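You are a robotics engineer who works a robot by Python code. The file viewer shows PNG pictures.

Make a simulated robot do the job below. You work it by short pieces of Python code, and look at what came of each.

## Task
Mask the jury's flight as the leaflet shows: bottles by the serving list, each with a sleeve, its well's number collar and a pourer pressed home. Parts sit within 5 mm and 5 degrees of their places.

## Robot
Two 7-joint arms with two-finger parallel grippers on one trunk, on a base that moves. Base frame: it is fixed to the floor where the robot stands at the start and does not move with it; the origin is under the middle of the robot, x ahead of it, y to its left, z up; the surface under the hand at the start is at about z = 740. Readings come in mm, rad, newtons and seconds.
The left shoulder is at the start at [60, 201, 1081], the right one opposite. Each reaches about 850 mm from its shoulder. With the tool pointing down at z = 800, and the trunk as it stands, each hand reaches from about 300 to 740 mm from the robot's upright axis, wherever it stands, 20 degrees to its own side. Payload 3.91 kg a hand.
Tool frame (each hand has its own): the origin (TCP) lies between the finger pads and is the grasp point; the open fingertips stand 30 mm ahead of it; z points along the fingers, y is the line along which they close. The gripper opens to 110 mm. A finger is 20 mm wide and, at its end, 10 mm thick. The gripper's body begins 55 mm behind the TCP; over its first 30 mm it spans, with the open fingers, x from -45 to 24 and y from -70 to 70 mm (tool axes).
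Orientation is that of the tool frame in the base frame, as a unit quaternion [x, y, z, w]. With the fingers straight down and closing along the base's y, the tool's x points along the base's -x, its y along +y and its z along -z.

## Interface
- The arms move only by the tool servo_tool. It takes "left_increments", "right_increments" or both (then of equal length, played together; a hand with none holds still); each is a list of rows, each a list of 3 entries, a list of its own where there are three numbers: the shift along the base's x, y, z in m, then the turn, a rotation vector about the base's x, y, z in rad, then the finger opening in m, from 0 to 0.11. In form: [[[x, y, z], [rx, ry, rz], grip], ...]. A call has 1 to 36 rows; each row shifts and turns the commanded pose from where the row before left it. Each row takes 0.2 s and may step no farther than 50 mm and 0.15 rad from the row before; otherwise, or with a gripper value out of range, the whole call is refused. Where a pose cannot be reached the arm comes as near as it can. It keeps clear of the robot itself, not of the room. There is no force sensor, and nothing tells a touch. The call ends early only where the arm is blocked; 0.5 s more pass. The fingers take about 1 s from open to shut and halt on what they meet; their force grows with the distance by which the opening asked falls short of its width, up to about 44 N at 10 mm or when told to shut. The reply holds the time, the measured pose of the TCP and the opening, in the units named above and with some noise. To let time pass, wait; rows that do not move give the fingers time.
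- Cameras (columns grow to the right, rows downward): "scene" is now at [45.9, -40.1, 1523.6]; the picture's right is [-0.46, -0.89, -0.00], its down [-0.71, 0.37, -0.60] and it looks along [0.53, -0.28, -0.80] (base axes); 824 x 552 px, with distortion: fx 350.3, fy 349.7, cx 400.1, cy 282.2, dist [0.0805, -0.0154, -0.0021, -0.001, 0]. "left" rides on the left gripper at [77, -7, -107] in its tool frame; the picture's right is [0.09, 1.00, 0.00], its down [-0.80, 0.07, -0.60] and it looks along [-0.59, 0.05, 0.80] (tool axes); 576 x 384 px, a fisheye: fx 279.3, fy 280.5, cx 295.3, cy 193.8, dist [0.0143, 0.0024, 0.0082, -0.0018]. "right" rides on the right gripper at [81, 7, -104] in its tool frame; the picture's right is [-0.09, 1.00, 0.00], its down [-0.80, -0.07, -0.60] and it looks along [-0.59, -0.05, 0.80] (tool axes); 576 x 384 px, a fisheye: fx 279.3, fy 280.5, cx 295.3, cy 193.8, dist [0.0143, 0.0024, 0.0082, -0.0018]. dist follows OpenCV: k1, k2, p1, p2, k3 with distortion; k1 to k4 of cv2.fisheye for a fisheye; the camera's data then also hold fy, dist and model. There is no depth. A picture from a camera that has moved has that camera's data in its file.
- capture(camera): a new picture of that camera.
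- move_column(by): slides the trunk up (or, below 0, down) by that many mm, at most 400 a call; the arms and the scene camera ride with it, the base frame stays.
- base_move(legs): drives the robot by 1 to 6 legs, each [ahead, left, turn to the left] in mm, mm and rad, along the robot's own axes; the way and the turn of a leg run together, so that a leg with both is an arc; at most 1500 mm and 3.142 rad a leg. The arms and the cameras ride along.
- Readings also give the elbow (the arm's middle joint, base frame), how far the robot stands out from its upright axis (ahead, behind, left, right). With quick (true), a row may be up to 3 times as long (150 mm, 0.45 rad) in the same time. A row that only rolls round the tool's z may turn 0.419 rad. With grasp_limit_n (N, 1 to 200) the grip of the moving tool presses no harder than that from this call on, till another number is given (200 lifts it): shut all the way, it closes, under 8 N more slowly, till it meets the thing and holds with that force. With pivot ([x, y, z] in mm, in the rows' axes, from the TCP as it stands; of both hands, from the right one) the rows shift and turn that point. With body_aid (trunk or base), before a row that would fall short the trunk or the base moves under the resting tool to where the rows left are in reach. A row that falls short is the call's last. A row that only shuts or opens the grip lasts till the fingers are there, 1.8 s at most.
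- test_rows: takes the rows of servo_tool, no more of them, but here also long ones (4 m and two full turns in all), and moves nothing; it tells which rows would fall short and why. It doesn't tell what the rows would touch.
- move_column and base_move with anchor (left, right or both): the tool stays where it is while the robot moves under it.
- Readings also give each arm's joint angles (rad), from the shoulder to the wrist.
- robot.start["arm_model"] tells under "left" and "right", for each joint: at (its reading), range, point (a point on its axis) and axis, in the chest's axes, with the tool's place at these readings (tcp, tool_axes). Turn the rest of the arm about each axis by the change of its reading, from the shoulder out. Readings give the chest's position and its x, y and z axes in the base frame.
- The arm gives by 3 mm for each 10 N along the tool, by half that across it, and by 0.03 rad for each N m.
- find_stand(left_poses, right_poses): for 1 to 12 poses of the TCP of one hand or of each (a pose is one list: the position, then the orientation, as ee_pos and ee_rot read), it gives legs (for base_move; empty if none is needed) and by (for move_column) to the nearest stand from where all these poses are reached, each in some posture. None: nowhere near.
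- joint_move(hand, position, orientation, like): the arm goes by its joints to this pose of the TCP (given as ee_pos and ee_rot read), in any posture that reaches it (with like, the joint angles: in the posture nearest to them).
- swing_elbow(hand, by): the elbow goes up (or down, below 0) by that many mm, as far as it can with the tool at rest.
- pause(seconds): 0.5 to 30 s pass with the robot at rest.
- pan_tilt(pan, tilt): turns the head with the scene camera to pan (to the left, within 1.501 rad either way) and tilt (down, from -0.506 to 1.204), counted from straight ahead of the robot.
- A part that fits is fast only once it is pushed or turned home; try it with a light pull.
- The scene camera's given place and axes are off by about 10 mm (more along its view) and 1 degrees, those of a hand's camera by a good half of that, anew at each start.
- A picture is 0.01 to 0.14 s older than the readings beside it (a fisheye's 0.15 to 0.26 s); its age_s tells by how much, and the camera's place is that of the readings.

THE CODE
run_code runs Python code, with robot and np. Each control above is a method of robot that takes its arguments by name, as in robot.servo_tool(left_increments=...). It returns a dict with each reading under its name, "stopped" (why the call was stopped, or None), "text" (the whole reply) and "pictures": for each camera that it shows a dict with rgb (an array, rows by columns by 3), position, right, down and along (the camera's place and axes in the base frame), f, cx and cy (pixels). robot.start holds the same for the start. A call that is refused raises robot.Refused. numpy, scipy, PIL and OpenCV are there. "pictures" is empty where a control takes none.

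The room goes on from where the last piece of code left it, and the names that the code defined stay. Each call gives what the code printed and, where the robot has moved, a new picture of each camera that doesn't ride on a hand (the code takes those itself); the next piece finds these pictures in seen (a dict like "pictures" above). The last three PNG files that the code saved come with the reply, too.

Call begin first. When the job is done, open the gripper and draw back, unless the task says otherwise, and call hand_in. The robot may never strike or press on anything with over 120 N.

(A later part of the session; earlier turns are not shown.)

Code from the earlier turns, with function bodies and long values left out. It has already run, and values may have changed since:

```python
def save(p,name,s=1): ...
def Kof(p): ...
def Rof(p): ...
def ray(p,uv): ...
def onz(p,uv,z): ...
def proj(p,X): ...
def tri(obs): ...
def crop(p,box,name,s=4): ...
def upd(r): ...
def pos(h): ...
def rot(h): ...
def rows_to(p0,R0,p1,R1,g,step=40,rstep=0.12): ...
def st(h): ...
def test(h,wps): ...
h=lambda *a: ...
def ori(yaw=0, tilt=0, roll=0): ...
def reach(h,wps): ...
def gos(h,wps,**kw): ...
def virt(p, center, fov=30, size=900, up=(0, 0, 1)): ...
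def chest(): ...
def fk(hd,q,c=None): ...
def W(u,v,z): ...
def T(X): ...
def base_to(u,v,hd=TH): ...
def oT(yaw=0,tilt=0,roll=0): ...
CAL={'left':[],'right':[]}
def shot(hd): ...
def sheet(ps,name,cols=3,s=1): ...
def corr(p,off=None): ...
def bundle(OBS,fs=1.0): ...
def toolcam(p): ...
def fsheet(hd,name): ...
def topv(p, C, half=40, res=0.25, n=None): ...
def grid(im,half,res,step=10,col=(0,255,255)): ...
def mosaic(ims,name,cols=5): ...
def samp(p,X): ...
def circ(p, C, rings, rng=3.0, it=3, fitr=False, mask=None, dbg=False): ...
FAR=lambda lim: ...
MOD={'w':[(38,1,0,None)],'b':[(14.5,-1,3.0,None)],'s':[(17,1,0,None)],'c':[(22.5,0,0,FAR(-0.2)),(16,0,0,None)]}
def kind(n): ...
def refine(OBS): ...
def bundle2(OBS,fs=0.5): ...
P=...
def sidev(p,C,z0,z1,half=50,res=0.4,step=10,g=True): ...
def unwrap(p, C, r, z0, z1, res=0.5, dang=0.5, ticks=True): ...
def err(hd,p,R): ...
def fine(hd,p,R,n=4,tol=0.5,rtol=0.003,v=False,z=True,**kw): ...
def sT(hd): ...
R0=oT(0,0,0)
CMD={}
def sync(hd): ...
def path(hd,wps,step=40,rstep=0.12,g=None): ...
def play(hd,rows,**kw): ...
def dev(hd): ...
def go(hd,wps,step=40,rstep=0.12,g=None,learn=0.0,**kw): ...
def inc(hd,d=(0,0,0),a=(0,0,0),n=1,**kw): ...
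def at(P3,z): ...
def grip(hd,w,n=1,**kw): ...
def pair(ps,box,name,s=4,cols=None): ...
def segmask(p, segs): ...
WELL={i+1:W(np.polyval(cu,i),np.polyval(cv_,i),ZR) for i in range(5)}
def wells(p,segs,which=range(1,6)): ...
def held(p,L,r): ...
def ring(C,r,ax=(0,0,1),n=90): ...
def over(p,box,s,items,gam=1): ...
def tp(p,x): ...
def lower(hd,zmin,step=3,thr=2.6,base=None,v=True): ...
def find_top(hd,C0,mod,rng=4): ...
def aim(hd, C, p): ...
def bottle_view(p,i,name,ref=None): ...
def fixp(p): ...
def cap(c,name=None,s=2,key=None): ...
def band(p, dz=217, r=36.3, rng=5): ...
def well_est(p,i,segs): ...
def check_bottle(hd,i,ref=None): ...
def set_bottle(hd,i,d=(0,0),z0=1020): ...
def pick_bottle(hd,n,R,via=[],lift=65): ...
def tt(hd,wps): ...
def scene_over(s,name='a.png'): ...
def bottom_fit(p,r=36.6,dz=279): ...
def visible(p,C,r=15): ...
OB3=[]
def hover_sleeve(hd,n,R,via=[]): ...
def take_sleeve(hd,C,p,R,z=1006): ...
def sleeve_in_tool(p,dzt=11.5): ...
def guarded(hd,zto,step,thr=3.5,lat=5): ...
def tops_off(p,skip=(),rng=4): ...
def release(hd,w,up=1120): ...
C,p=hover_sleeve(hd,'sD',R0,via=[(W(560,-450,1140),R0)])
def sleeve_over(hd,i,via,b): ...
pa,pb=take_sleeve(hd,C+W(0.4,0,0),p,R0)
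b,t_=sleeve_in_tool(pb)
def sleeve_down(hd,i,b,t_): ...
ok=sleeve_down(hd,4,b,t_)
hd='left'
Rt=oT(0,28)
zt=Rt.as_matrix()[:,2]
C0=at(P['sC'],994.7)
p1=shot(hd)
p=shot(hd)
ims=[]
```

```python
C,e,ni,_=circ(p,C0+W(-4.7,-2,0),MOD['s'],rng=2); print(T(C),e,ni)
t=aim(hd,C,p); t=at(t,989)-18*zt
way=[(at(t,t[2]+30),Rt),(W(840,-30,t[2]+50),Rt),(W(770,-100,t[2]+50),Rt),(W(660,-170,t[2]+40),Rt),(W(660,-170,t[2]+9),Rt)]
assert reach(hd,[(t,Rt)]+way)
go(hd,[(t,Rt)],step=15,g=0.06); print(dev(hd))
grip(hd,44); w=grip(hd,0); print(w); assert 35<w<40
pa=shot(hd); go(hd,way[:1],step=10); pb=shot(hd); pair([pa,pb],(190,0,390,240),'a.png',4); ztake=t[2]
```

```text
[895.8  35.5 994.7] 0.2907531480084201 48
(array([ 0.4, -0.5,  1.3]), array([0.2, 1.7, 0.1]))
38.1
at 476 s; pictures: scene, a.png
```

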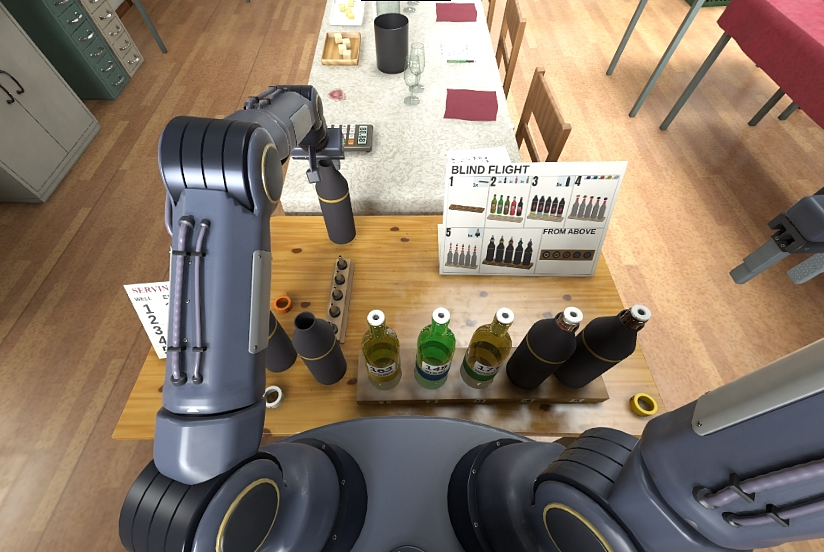

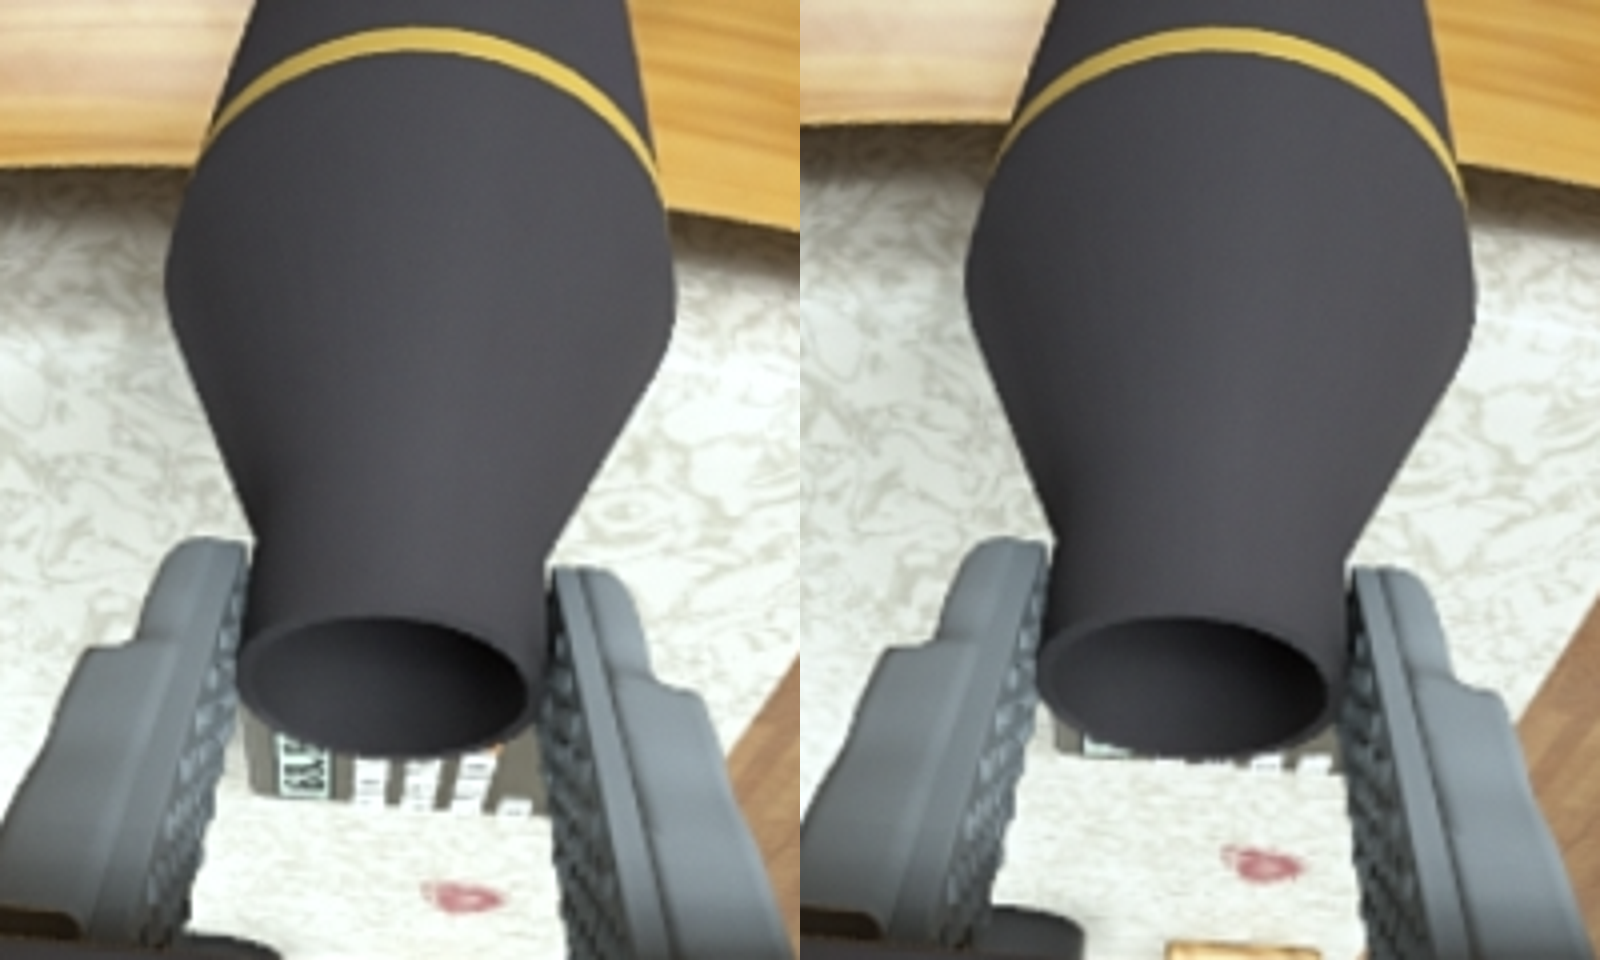

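```python
gos(hd,[(W(840,-30,ztake+50),Rt),(W(770,-100,ztake+50),Rt),(W(712,-150,ztake+40),Rt),(W(712,-150,ztake+8),Rt)],step=18)
z=lower(hd,ztake-8,step=2,thr=2.3); print(z,ztake)
release(hd,38,1130)
gos(hd,[(W(650,100,1170),oT(0,10)),(W(520,280,1170),R0)],learn=0.3)
P['sC']=W(720.5,-150,994.7)
hd='right'
C,p=hover_sleeve(hd,'sC',R0,via=[(W(560,-450,1150),R0)])
```

```text
[(1010.9, [0.7, -2.1, 1.5]), (1008.9, [1.6, -0.8, 2.2]), (1006.9, [0.9, -1.1, 1.4]), (1004.9, [1.0, -1.2, 1.3]), (1002.9, [1.0, -1.2, 2.9])]
1005.8 1004.8930566714607
[ 721.2 -148.   994.5] shift [0.7 2. ] 0.36 43
at 496 s; pictures: scene, a.png
```

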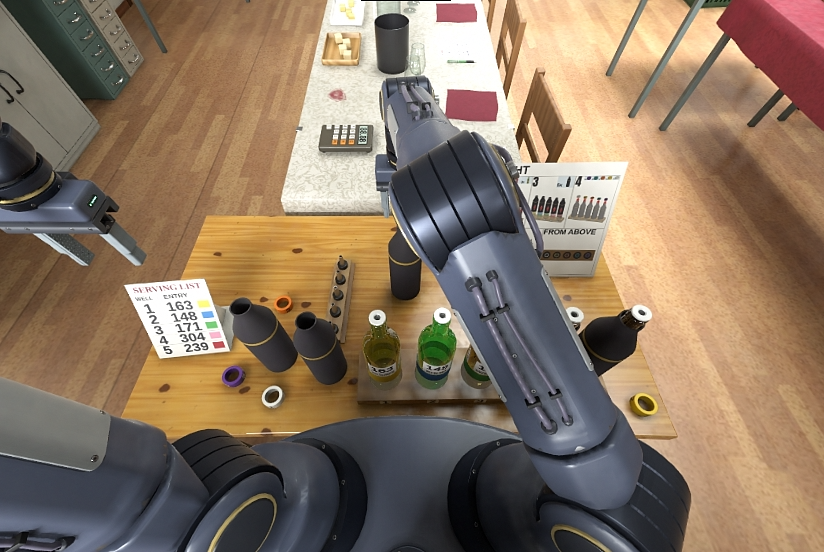

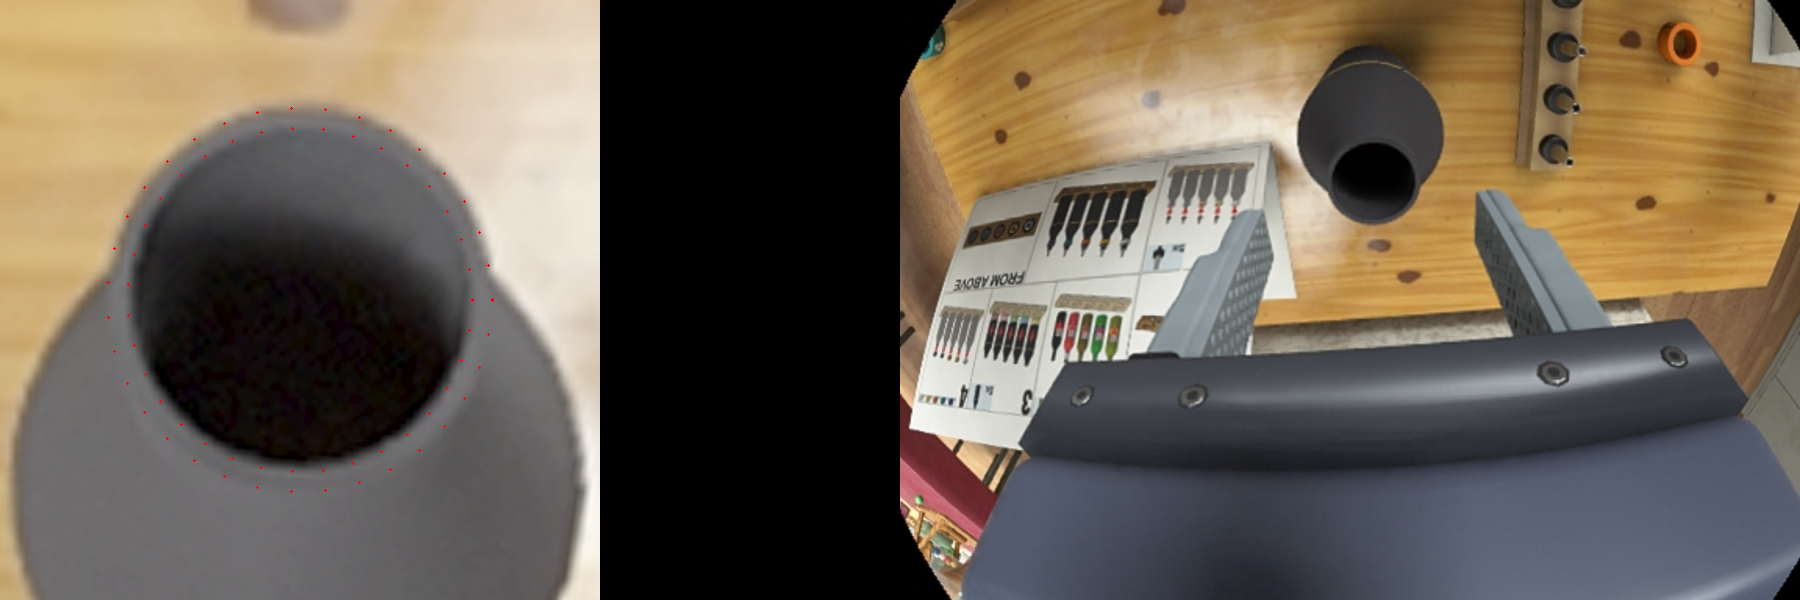

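```python
pa,pb=take_sleeve(hd,C,p,R0); b,t_=sleeve_in_tool(pb); assert np.hypot(*b[:2])<4
t=sleeve_over(hd,3,[(W(630,-200,1160),R0),(at(P['t3']+W(110,0,0),1345),R0)],b)
ok=sleeve_down(hd,3,b,t_); print(ok)
if ok: release(hd,38)
```

```text
second look [ 0.3 -0.6] 0.27 51
(array([-1.3,  0. ,  0.5]), array([-0.2,  2. ,  1.6]))
width 38.2
(array([-0.6,  1.6,  0.4]), array([-3.4, -6.4,  3.8]))
 foot [  0.7  -0.  267. ] 0.15 23 neck [-0.6 -0.1 11.5] 0.14 42
(array([0.9, 1.6, 1. ]), array([-3.6, -4.4,  1.6]))
foot-top [ 1.9 -0.9 21.6] {1: array([-0.3,  0.7]), 2: array([-1.2, -0.2]), 4: array([-0.7,  0.1]), 5: array([ 0.8, -0.2])}
 miss [2.5 0.1] {1: array([-0.1,  1.9]), 2: array([-0.9,  0.8]), 4: array([-0.2,  0.1]), 5: array([ 0.7, -0.9])}
[(1253, [-0.7, -0.8, 0.3], 7), (1246, [-0.7, 0.5, 0.7], 6), (1239, [0.1, -0.2, 0.3], 7), (1232, [-0.8, 0.7, 0.1], 7), (1225, [-1.7, -1.3, 0.4], 6), (1218, [0.4, 0.7, 0.1], 6), (1211, [-1.6, 0.2, 0.1], 6), (1204, [0.5, 1.2, 0.7], 7), (1197, [-0.4, 0.5, 0.4], 7), (1190, [-0.2, -0.3, 0.4], 7)]
 miss [ 0.3 -0.4] {1: array([-0.9,  1.1]), 2: array([-1.6,  0.7]), 4: array([-1. ,  0.3]), 5: array([ 0.1, -0.2])}
[(1171, [-1.1, -0.3, 2.2], 7), (1160, [0.0, 1.3, 1.1], 6), (1149, [-0.0, 0.5, 1.9], 6), (1138, [0.6, 0.6, 1.0], 7), (1127, [-0.2, 1.6, 1.4], 6), (1116, [0.1, 0.9, 1.2], 6), (1105, [0.6, 1.1, 0.5], 6)]
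[(1100, [-0.6, 1.4, 0.6], 6), (1095, [-0.0, 1.0, 1.9], 7), (1090, [-0.7, 0.5, 1.6], 6), (1085, [-1.1, 0.7, 0.1], 6), (1080, [-1.0, 1.2, 1.7], 7), (1075, [0.3, 1.3, 2.0], 6), (1070, [1.0, 1.5, 2.1], 6)]
[(1063, [-0.4, 0.8, 1.3], 6), (1055, [0.6, 2.1, 0.4], 6), (1048, [-1.0, 1.5, 1.2], 6)]
[(1046, [-0.8, 0.7, 1.2], 7), (1043, [-0.5, 1.6, 1.0], 7), (1040, [-0.4, 1.1, -0.1], 6), (1038, [-0.4, 1.5, 2.1], 6), (1036, [-0.6, 1.2, 4.5], 6)]
HALT
rest 1040.0
True
at 534 s; pictures: scene, b.png, a.png
```

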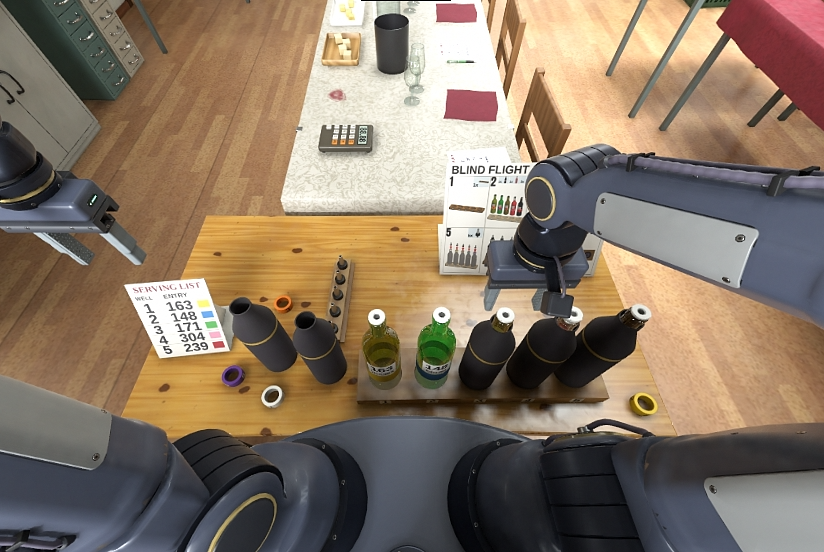

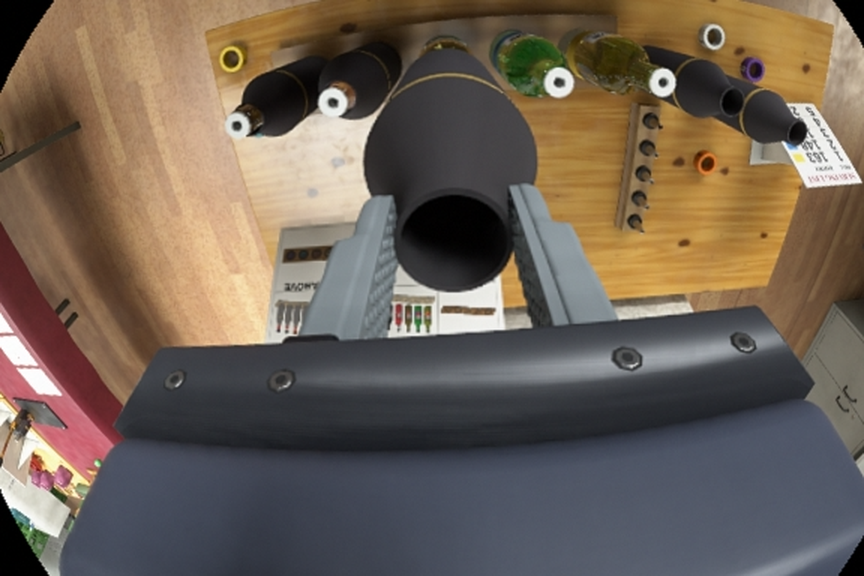

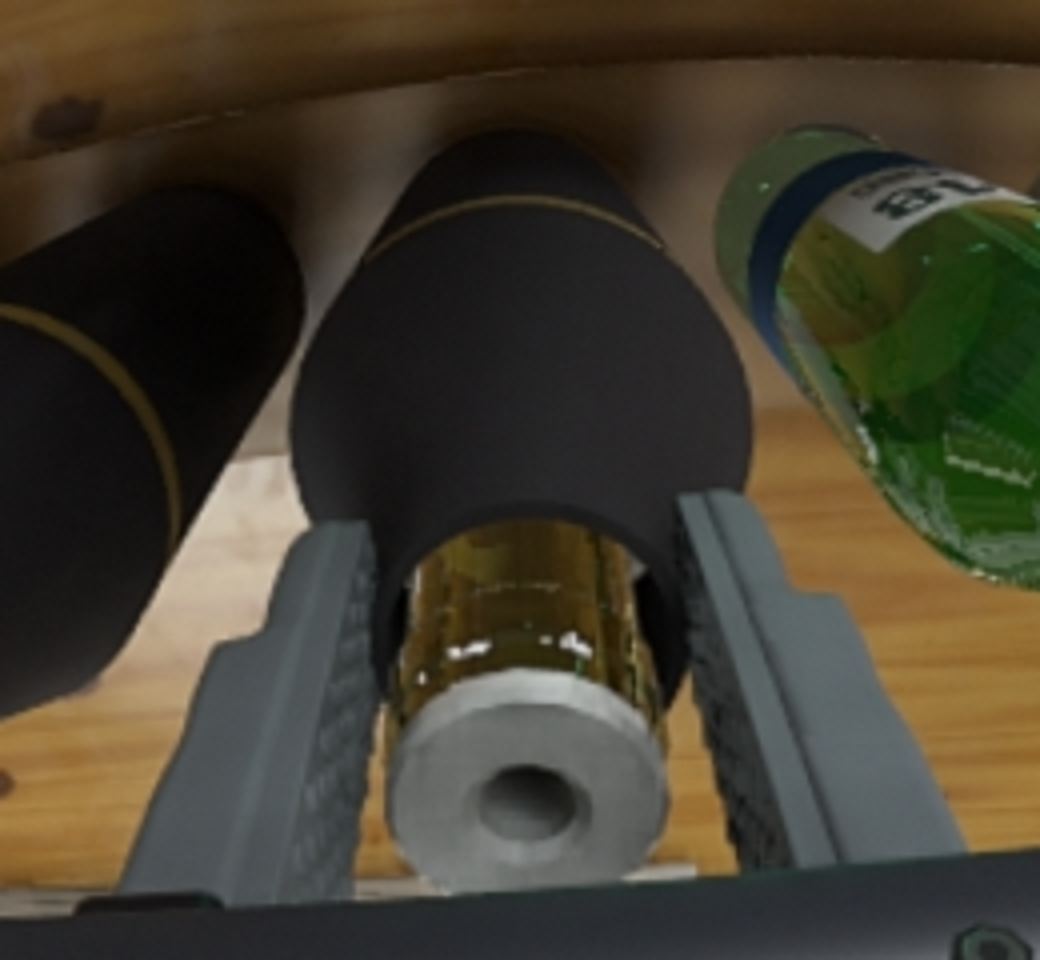

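```python
gos('right',[(W(480,-400,1150),R0),(W(480,-640,1170),R0)],learn=0.3)
hd='left'
C,p=hover_sleeve(hd,'sB',R0)
print(reach(hd,[(at(C,1006),R0),(at(C,1345),R0),(at(P['t2'],1345),R0),(at(P['t2'],1035),R0)]))
```

```text
[493.6  33.6 994.5] shift [ 0.5 -0.6] 0.26 56
True
at 541 s; pictures: scene, a.png
```

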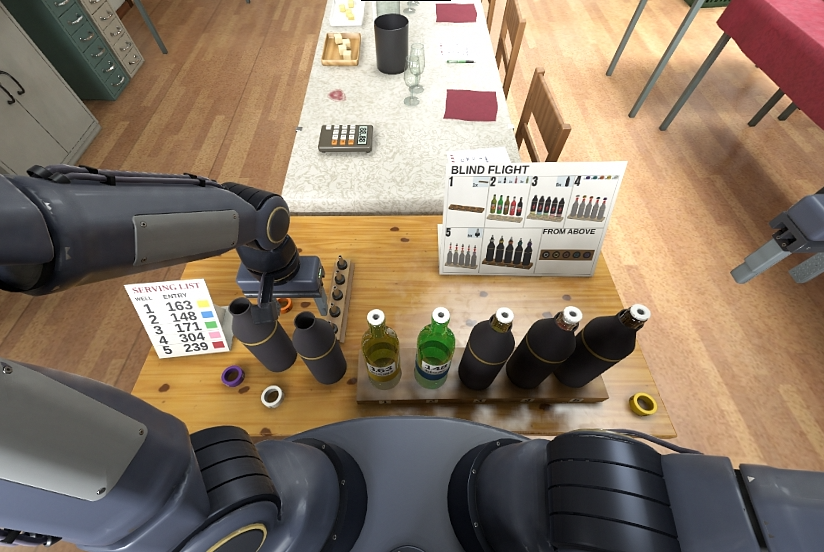

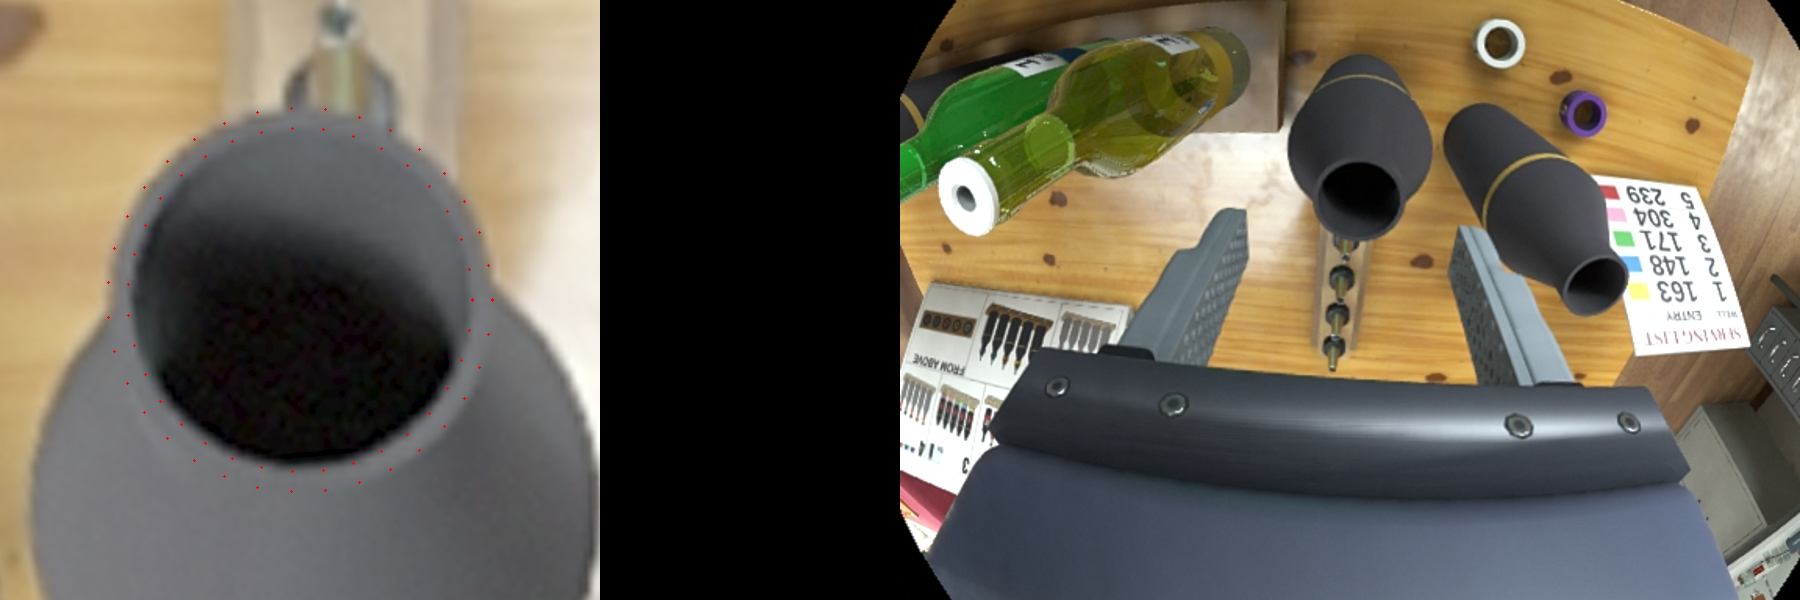

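```python
for j in WELL:
    X=np.array([onz(corr(q),uv,1057.3) for q,n,uv in OB3 if n=='t%d'%j and np.linalg.norm((P[n]-corr(q)['position'])[:2])<130])
    P['t%d'%j]=X.mean(0); print(j,T(X.mean(0)),T(X).std(0)[:2],len(X))
pa,pb=take_sleeve(hd,C,p,R0); b,t_=sleeve_in_tool(pb); assert np.hypot(*b[:2])<4
t=sleeve_over(hd,2,[(at(C,1350),R0),(at(P['t2'],1350),R0)],b)
ok=sleeve_down(hd,2,b,t_); print(ok)
if ok: release(hd,38)
```

```text
1 [ 466.  -102.3 1057.3] [1.9 0.7] 2
2 [ 470.3 -208.4 1057.3] [1.4 1.2] 5
3 [ 469.6 -310.9 1057.3] [0.4 0.6] 6
4 [ 470.9 -419.4 1057.3] [0.3 0.9] 4
5 [ 473.8 -523.5 1057.3] [0.7 0.6] 3
 second look [-0.7  0.1] 0.35 42
(array([ 0.6, -0.5,  0.1]), array([-0. ,  0. ,  1.6]))
width 37.3
(array([-0.4,  0.1,  0. ]), array([ 3.8,  2.4, -0.4]))
 foot [  0.9  -1.6 267. ] 0.1 22 neck [ 0.5 -1.9 11.5] 0.22 49
(array([ 1.6, -0.7,  0.7]), array([-2.2,  1.8, -0.4]))
foot-top [ 2.  -0.1 21.6] {1: array([1.8, 2.6]), 3: array([0.5, 0. ]), 4: array([0.9, 1.3]), 5: array([1.7, 2.2])}
 miss [ 0.3 -1.6] {1: array([1.3, 2.4]), 3: array([0.1, 0. ]), 4: array([0.4, 1.7]), 5: array([1.2, 3.1])}
[(1253, [1.3, -0.6, 0.3], 3), (1246, [0.4, -0.4, -0.1], 0), (1239, [1.1, -0.4, 0.1], 0), (1232, [0.0, 0.7, -0.3], 0), (1225, [0.6, 0.4, -0.2], 0), (1218, [2.2, 0.6, 1.7], 0), (1211, [1.2, -0.5, 1.3], 0), (1204, [1.0, -1.4, 0.5], 0), (1197, [1.8, -0.3, -0.5], 0), (1190, [1.9, -0.0, 0.4], 0)]
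 miss [0.7 0.9] {1: array([0.2, 0.2]), 3: array([-0.8, -1.1]), 4: array([-0.4,  1.4]), 5: array([0.4, 2.9])}
[(1171, [0.9, -0.7, 0.7], 0), (1160, [1.2, -1.1, 0.6], 0), (1149, [0.8, -0.5, 0.0], 0), (1138, [0.4, -1.7, 0.6], 0), (1127, [1.6, -2.4, -0.5], 0), (1116, [1.7, -2.9, 0.1], 2), (1105, [-0.2, -0.1, 1.0], 0)]
[(1100, [2.0, -2.0, -0.2], 0), (1095, [0.6, -0.3, 1.8], 0), (1090, [1.0, -1.4, 0.1], 0), (1085, [0.7, -1.6, 0.1], 3), (1080, [1.3, -0.9, -1.5], 0), (1075, [1.6, -1.7, -0.8], 0), (1070, [0.5, -1.5, -0.6], 0)]
[(1062, [0.6, -0.7, -0.3], 0), (1055, [0.4, -2.1, 0.8], 0), (1048, [0.2, -0.8, -0.6], 0)]
[(1046, [1.1, -2.2, -1.0], 0), (1043, [1.1, 0.0, -1.1], 0), (1040, [0.6, -0.4, -0.4], 0), (1038, [2.3, -1.8, 2.4], 2), (1036, [2.2, -1.7, 4.9], 2)]
HALT
rest 1040.4
True
at 580 s; pictures: scene, b.png, a.png
```

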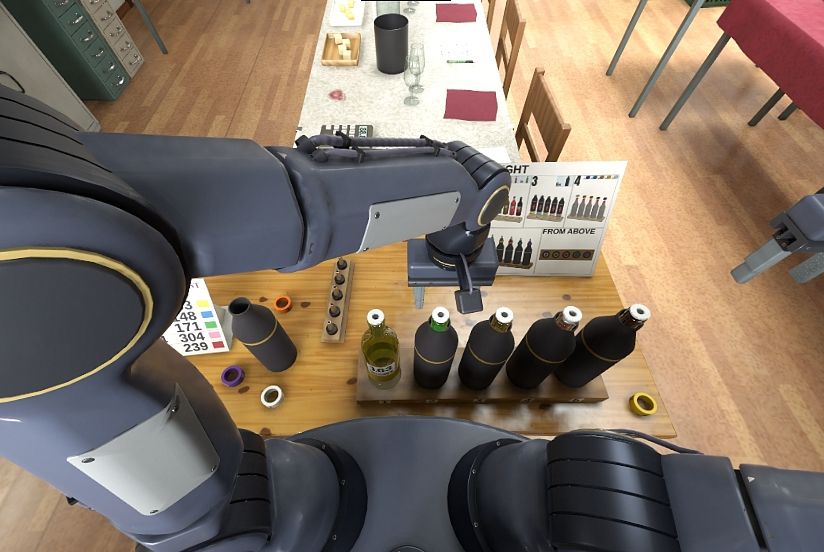

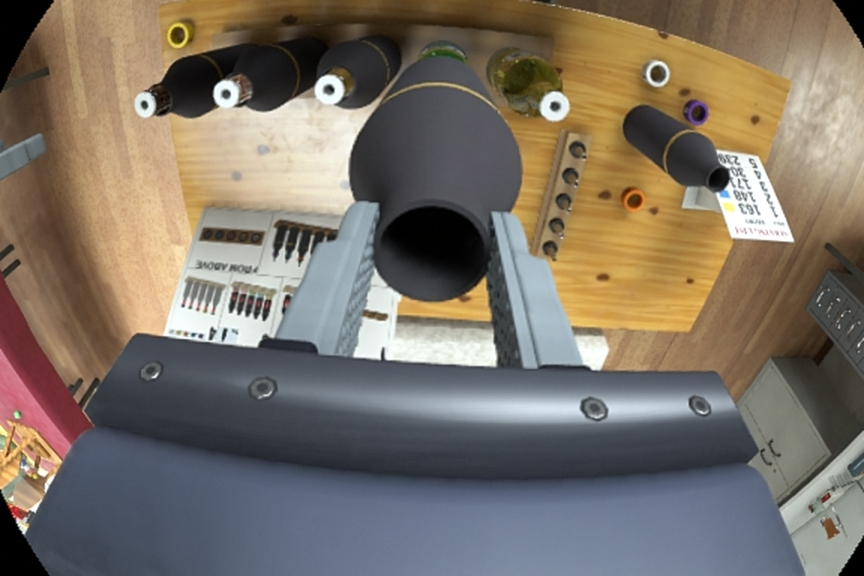

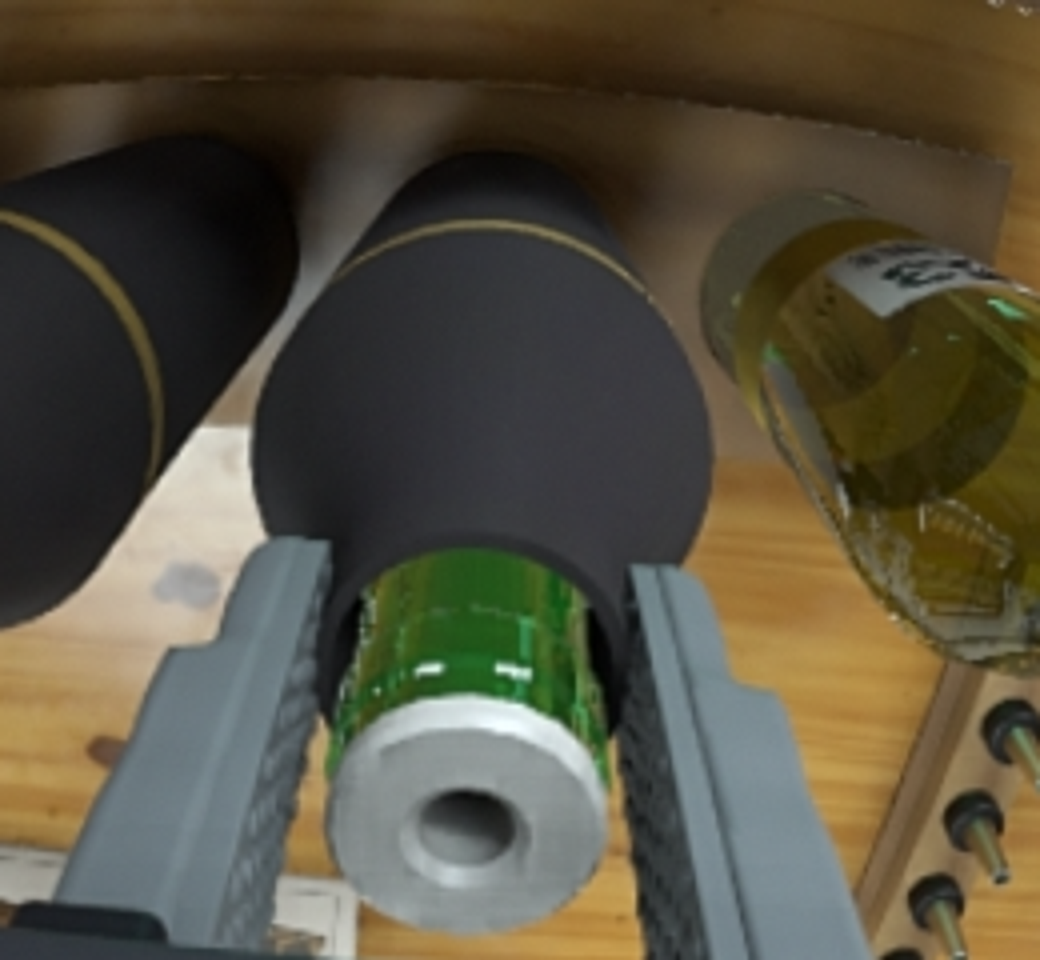

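```python
go(hd,[(W(467,-150,1125),R0)],learn=0.3); p=shot(hd); o=tops_off(p); print(o)
for j in(1,2): P['t%d'%j]=P['t%d'%j]+W(*o[j],0)
print(T(P['t1']),T(P['t2']))
C,p=hover_sleeve(hd,'sA',R0)
assert reach(hd,[(at(C,1006),R0),(at(C,1350),R0),(at(P['t1'],1350),R0),(at(P['t1'],1035),R0)])
pa,pb=take_sleeve(hd,C,p,R0); b,t_=sleeve_in_tool(pb); assert np.hypot(*b[:2])<4
t=sleeve_over(hd,1,[(at(C,1150),R0),(at(P['t1']+W(30,150,0),1350),R0),(at(P['t1'],1350),R0)],b)
ok=sleeve_down(hd,1,b,t_); print(ok)
if ok: release(hd,38)
```

```text
{3: array([0.2, 0.6])}
Traceback (most recent call last):
  File "code67", line 3, in <module>
    for j in(1,2): P['t%d'%j]=P['t%d'%j]+W(*o[j],0)
                                            ~^^^
KeyError: 1
at 581 s; pictures: scene
```

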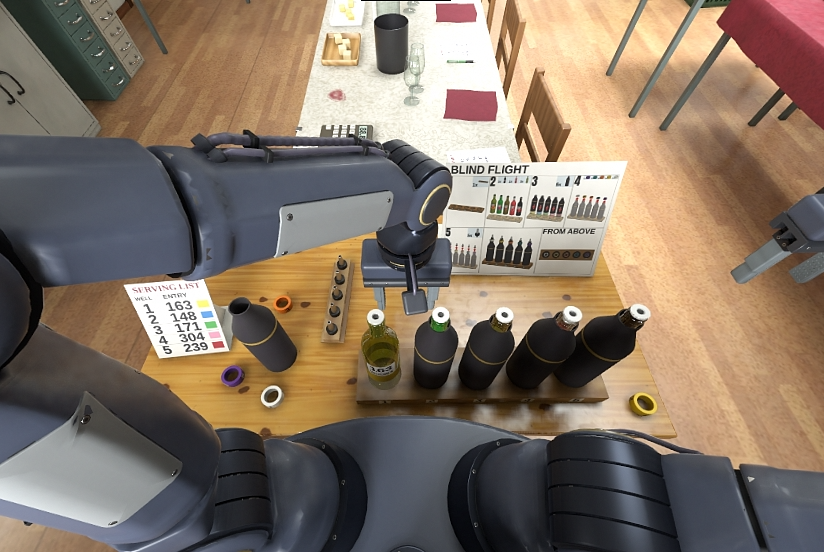

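```python
go(hd,[(W(490,-150,1170),R0)],learn=0.3); p=shot(hd); o=tops_off(p); print(o)
for j in(1,2): P['t%d'%j]=P['t%d'%j]+W(*o[j],0)
print(T(P['t1']),T(P['t2']))
C,p=hover_sleeve(hd,'sA',R0)
assert reach(hd,[(at(C,1006),R0),(at(C,1150),R0),(at(P['t1']+W(30,150,0),1350),R0),(at(P['t1'],1350),R0),(at(P['t1'],1035),R0)])
pa,pb=take_sleeve(hd,C,p,R0); b,t_=sleeve_in_tool(pb); assert np.hypot(*b[:2])<4
t=sleeve_over(hd,1,[(at(C,1150),R0),(at(P['t1']+W(30,150,0),1350),R0),(at(P['t1'],1350),R0)],b)
ok=sleeve_down(hd,1,b,t_); print(ok)
if ok: release(hd,38)
```

```text
{1: array([1.3, 0.2]), 2: array([ 0.2, -0.6]), 3: array([ 0.3, -0.9]), 4: array([0.8, 1.5])}
[ 467.3 -102.1 1057.3] [ 470.5 -209.  1057.3]
[524.6 159.3 994.5] shift [-0.3 -0.5] 0.23 66
 second look [ 0.2 -0.5] 0.33 45
(array([ 1.4, -0.9,  0.5]), array([ 1.6,  4.2, -0.4]))
width 38.2
(array([ 1.1, -0.3, -0.3]), array([ 2.4, -3.8, -0.4]))
 foot [ -0.4   0.1 267. ] 0.17 23 neck [-0.1 -2.1 11.5] 0.21 34
(array([1.2, 0.4, 1.2]), array([ 2.6, -5.8, -0.4]))
foot-top [ 0.4  2.6 19.7] {2: array([-2.6,  1.8]), 3: array([-2.2,  0.5]), 4: array([-1.7,  2.6]), 5: array([-1.1,  3.7])}
 miss [3.1 1.1] {2: array([0.4, 0. ]), 3: array([ 0.7, -1.6]), 4: array([ 1.3, -0.3]), 5: array([2.1, 0.7])}
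[(1253, [1.8, 0.8, 0.8], 4), (1246, [2.0, 1.3, 1.0], 6), (1239, [2.3, 1.6, 0.0], 6), (1232, [2.1, 1.2, 0.9], 4), (1225, [1.1, 1.6, -0.8], 6), (1218, [0.1, 0.8, -0.8], 6), (1211, [-0.2, 1.3, -1.0], 4), (1204, [1.6, 1.6, 0.8], 4), (1197, [-0.4, 1.4, -0.3], 4), (1190, [1.0, 0.6, -0.4], 6)]
 miss [-1.5 -0.9] {2: array([-0.5,  0.9]), 3: array([-0.1,  0.1]), 4: array([0.3, 2.3])}
[(1171, [-0.1, 0.3, 0.5], 6), (1160, [1.3, 0.6, 0.0], 4), (1149, [0.6, 0.2, 0.1], 4), (1138, [0.4, 1.5, 0.3], 6), (1127, [1.2, 0.5, -1.7], 6), (1116, [1.4, 0.2, -0.3], 4), (1105, [0.9, 0.7, 2.3], 6)]
[(1100, [1.8, 0.5, 0.6], 4), (1095, [1.4, -0.1, 0.7], 6), (1090, [2.0, -0.8, 0.6], 6), (1085, [2.5, -1.1, 0.2], 6), (1080, [0.8, 0.2, -1.2], 6), (1075, [1.6, 0.3, 0.2], 6), (1070, [1.9, 0.0, 1.4], 4)]
[(1062, [1.7, 1.8, -0.1], 4), (1055, [0.2, -1.0, 0.7], 6), (1048, [1.4, -0.9, 0.3], 6)]
[(1046, [2.1, -0.5, -0.3], 4), (1043, [2.6, -0.0, 0.7], 6), (1040, [1.5, -0.7, -0.2], 4), (1038, [1.4, -0.7, 2.1], 4), (1036, [1.1, -0.7, 4.6], 6)]
HALT
rest 1040.1
True
at 626 s; pictures: scene, b.png, a.png
```

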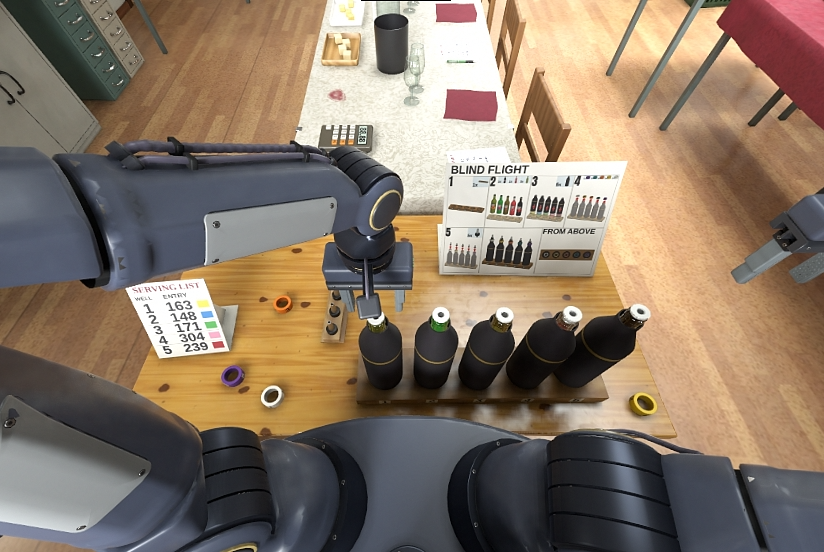

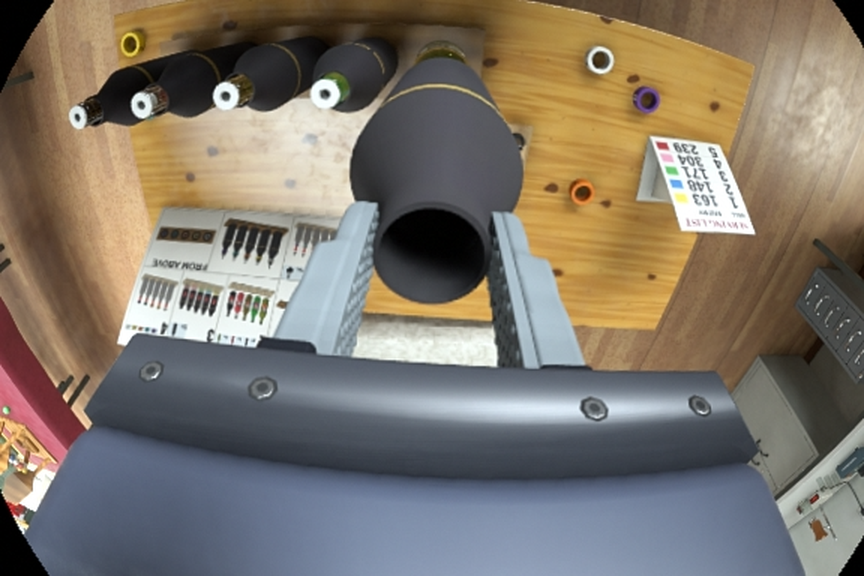

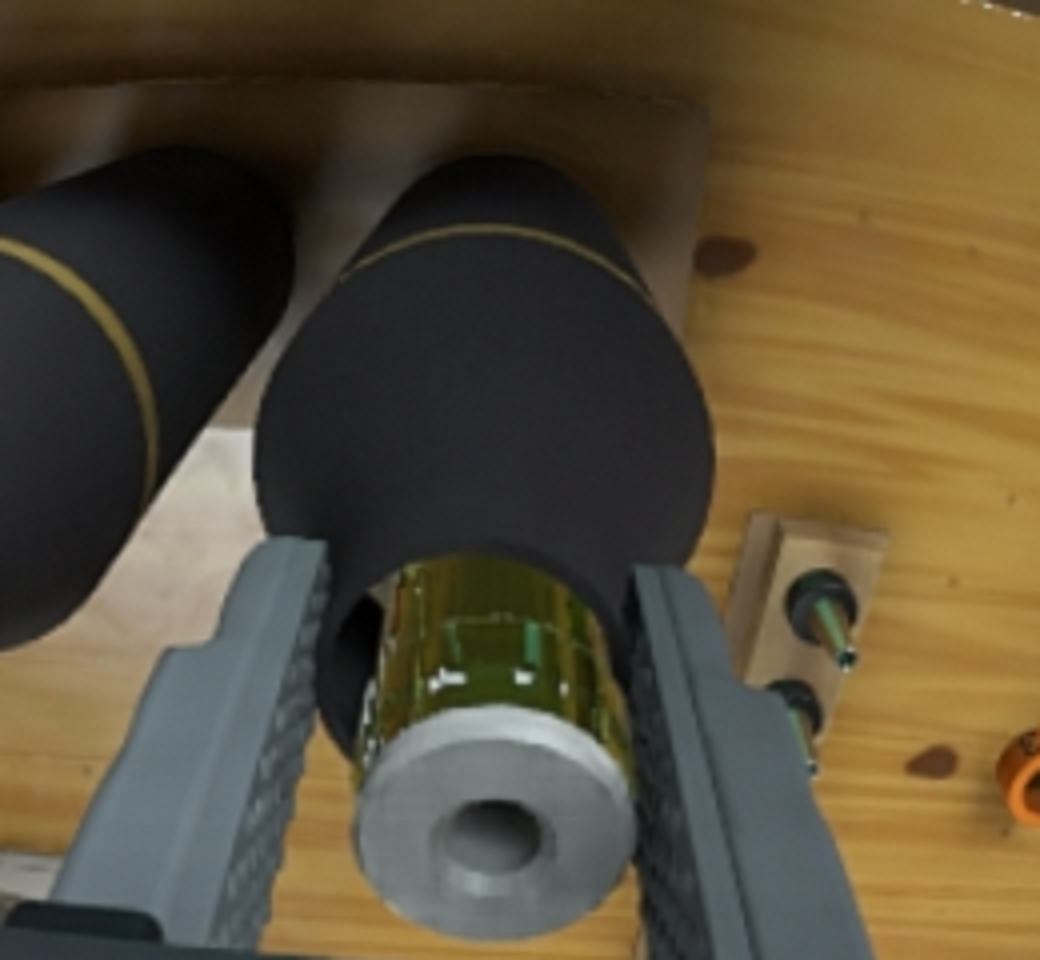

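```python
s=cap('scene')
for n,uv,z in [('list BL',(158,358),740),('list BR',(231,350),740),('stand back R',(238,306),740),('list TR',(205,279),900),('list TL',(123,285),900)]: print(n,T(onz(corr(s),uv,z)))
gos('left',[(W(470,-60,1150),R0),(W(470,150,1100),R0),(W(440,170,950),oT(0))],g=0.08,learn=0.3); c1=shot('left'); sT('left')
gos('left',[(W(470,170,950),oT(-40))],learn=0.3); c2=shot('left')
gos('left',[(W(560,160,950),oT(0))],learn=0.3); c3=shot('left')
sheet([c1,c2,c3],'a.png',3)
ims=[]
for n in('white','purple','orange'):
    for q in(c1,c2,c3): ims.append(grid(topv(q,at(P[n],758),35,0.2),35,0.2,5))
mosaic(ims,'b.png',3)
```

```text
list BL [524.  450.1 740. ]
list BR [541.1 283.4 740. ]
stand back R [665.7 297.8 740. ]
list TR [647.5 302.1 900. ]
list TL [632.7 470.9 900. ]
left uvz [440.4 171.  949.5] z [0.002, -0.002, -1.0] x [-1.0, 0.0, -0.002] w 80.2 q [-0.251, 0.377, -0.792, 2.339, -0.108, 0.367, -0.384] elb [ 338.2  132.3 1447.2] chest 1140.6
at 633 s; pictures: scene, a.png, b.png
```

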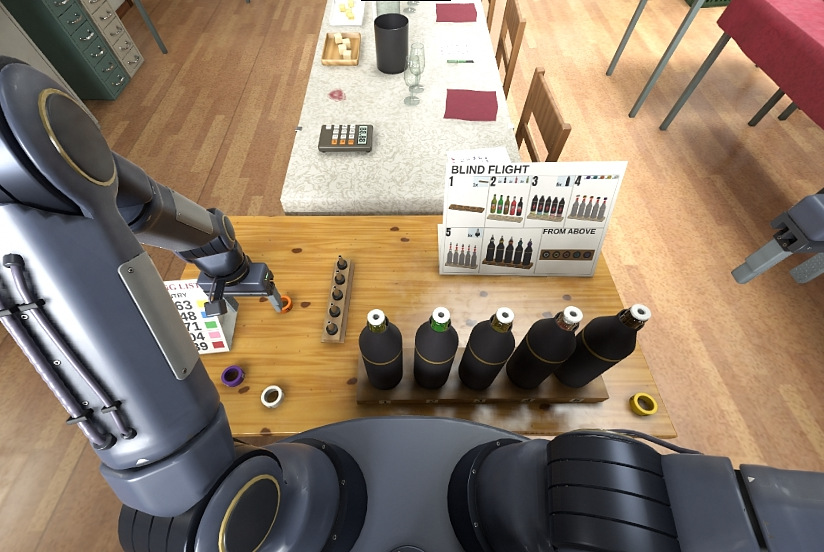

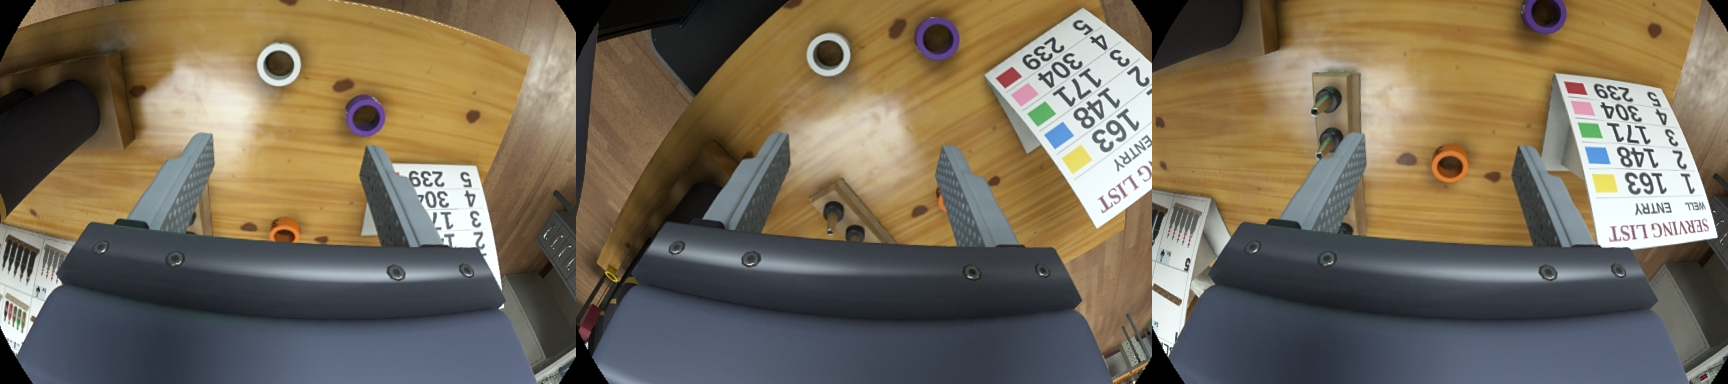

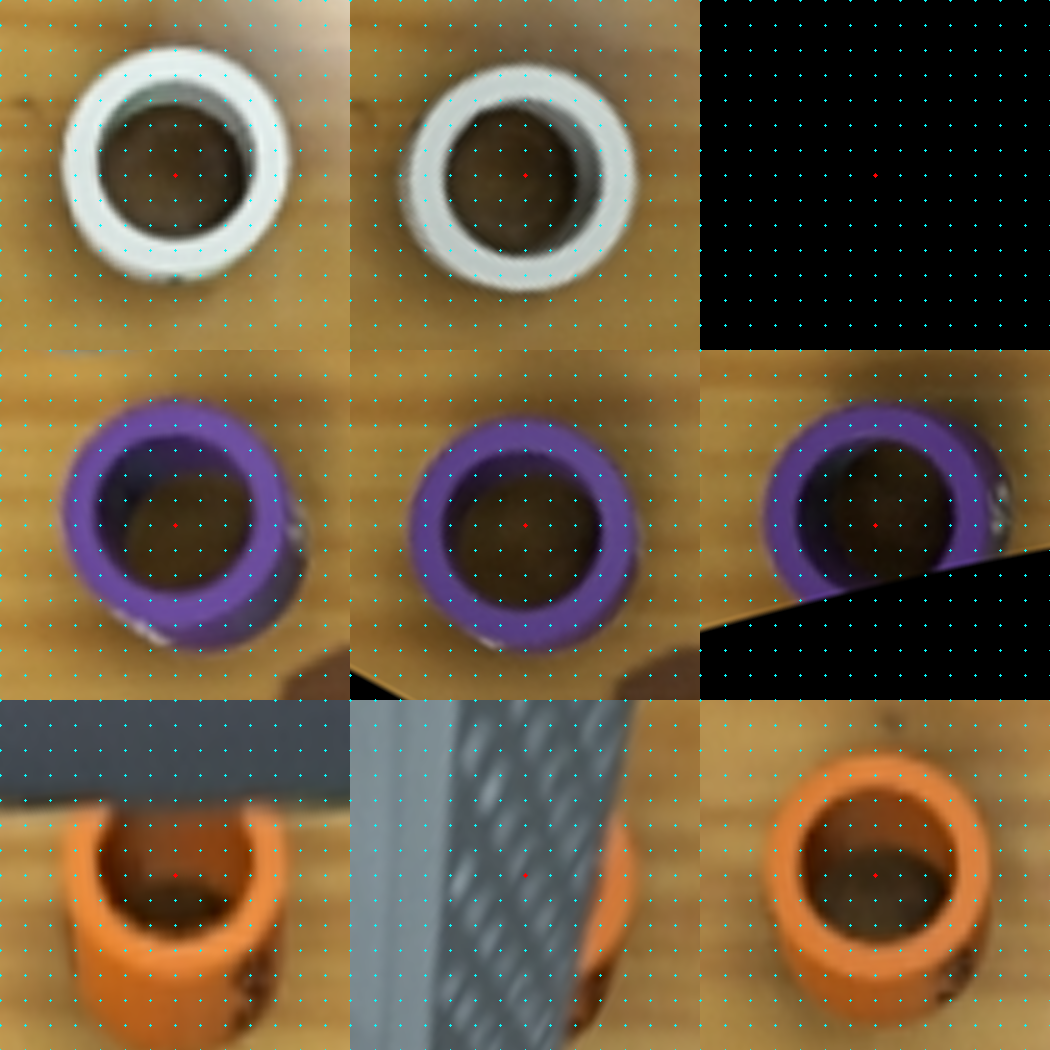

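```python
ims=[]
def unw(p,n,C=None):
    C=P[n] if C is None else C
    C=circ(p,at(C,759),[(22.7,0,0,FAR(0.1)),(15.9,0,0,lambda f,n:f<0)],rng=3)[0]
    im=unwrap(p,C,22.7,735,765,res=0.25,dang=0.5); return (255*(im/255.)**0.7).astype(np.uint8)
for n,ps_ in [('white',[CAL['left'][9],CAL['right'][10]]),('purple',[c1,CAL['left'][9]]),('orange',[c3,CAL['left'][8]]),('teal',[CAL['right'][3],CAL['right'][9]]),('yellow',[CAL['right'][3],CAL['right'][8]])]:
    for q in ps_: ims.append(unw(q,n))
mosaic(ims,'a.png',2)
```

```text
at 633 s; pictures: a.png
```

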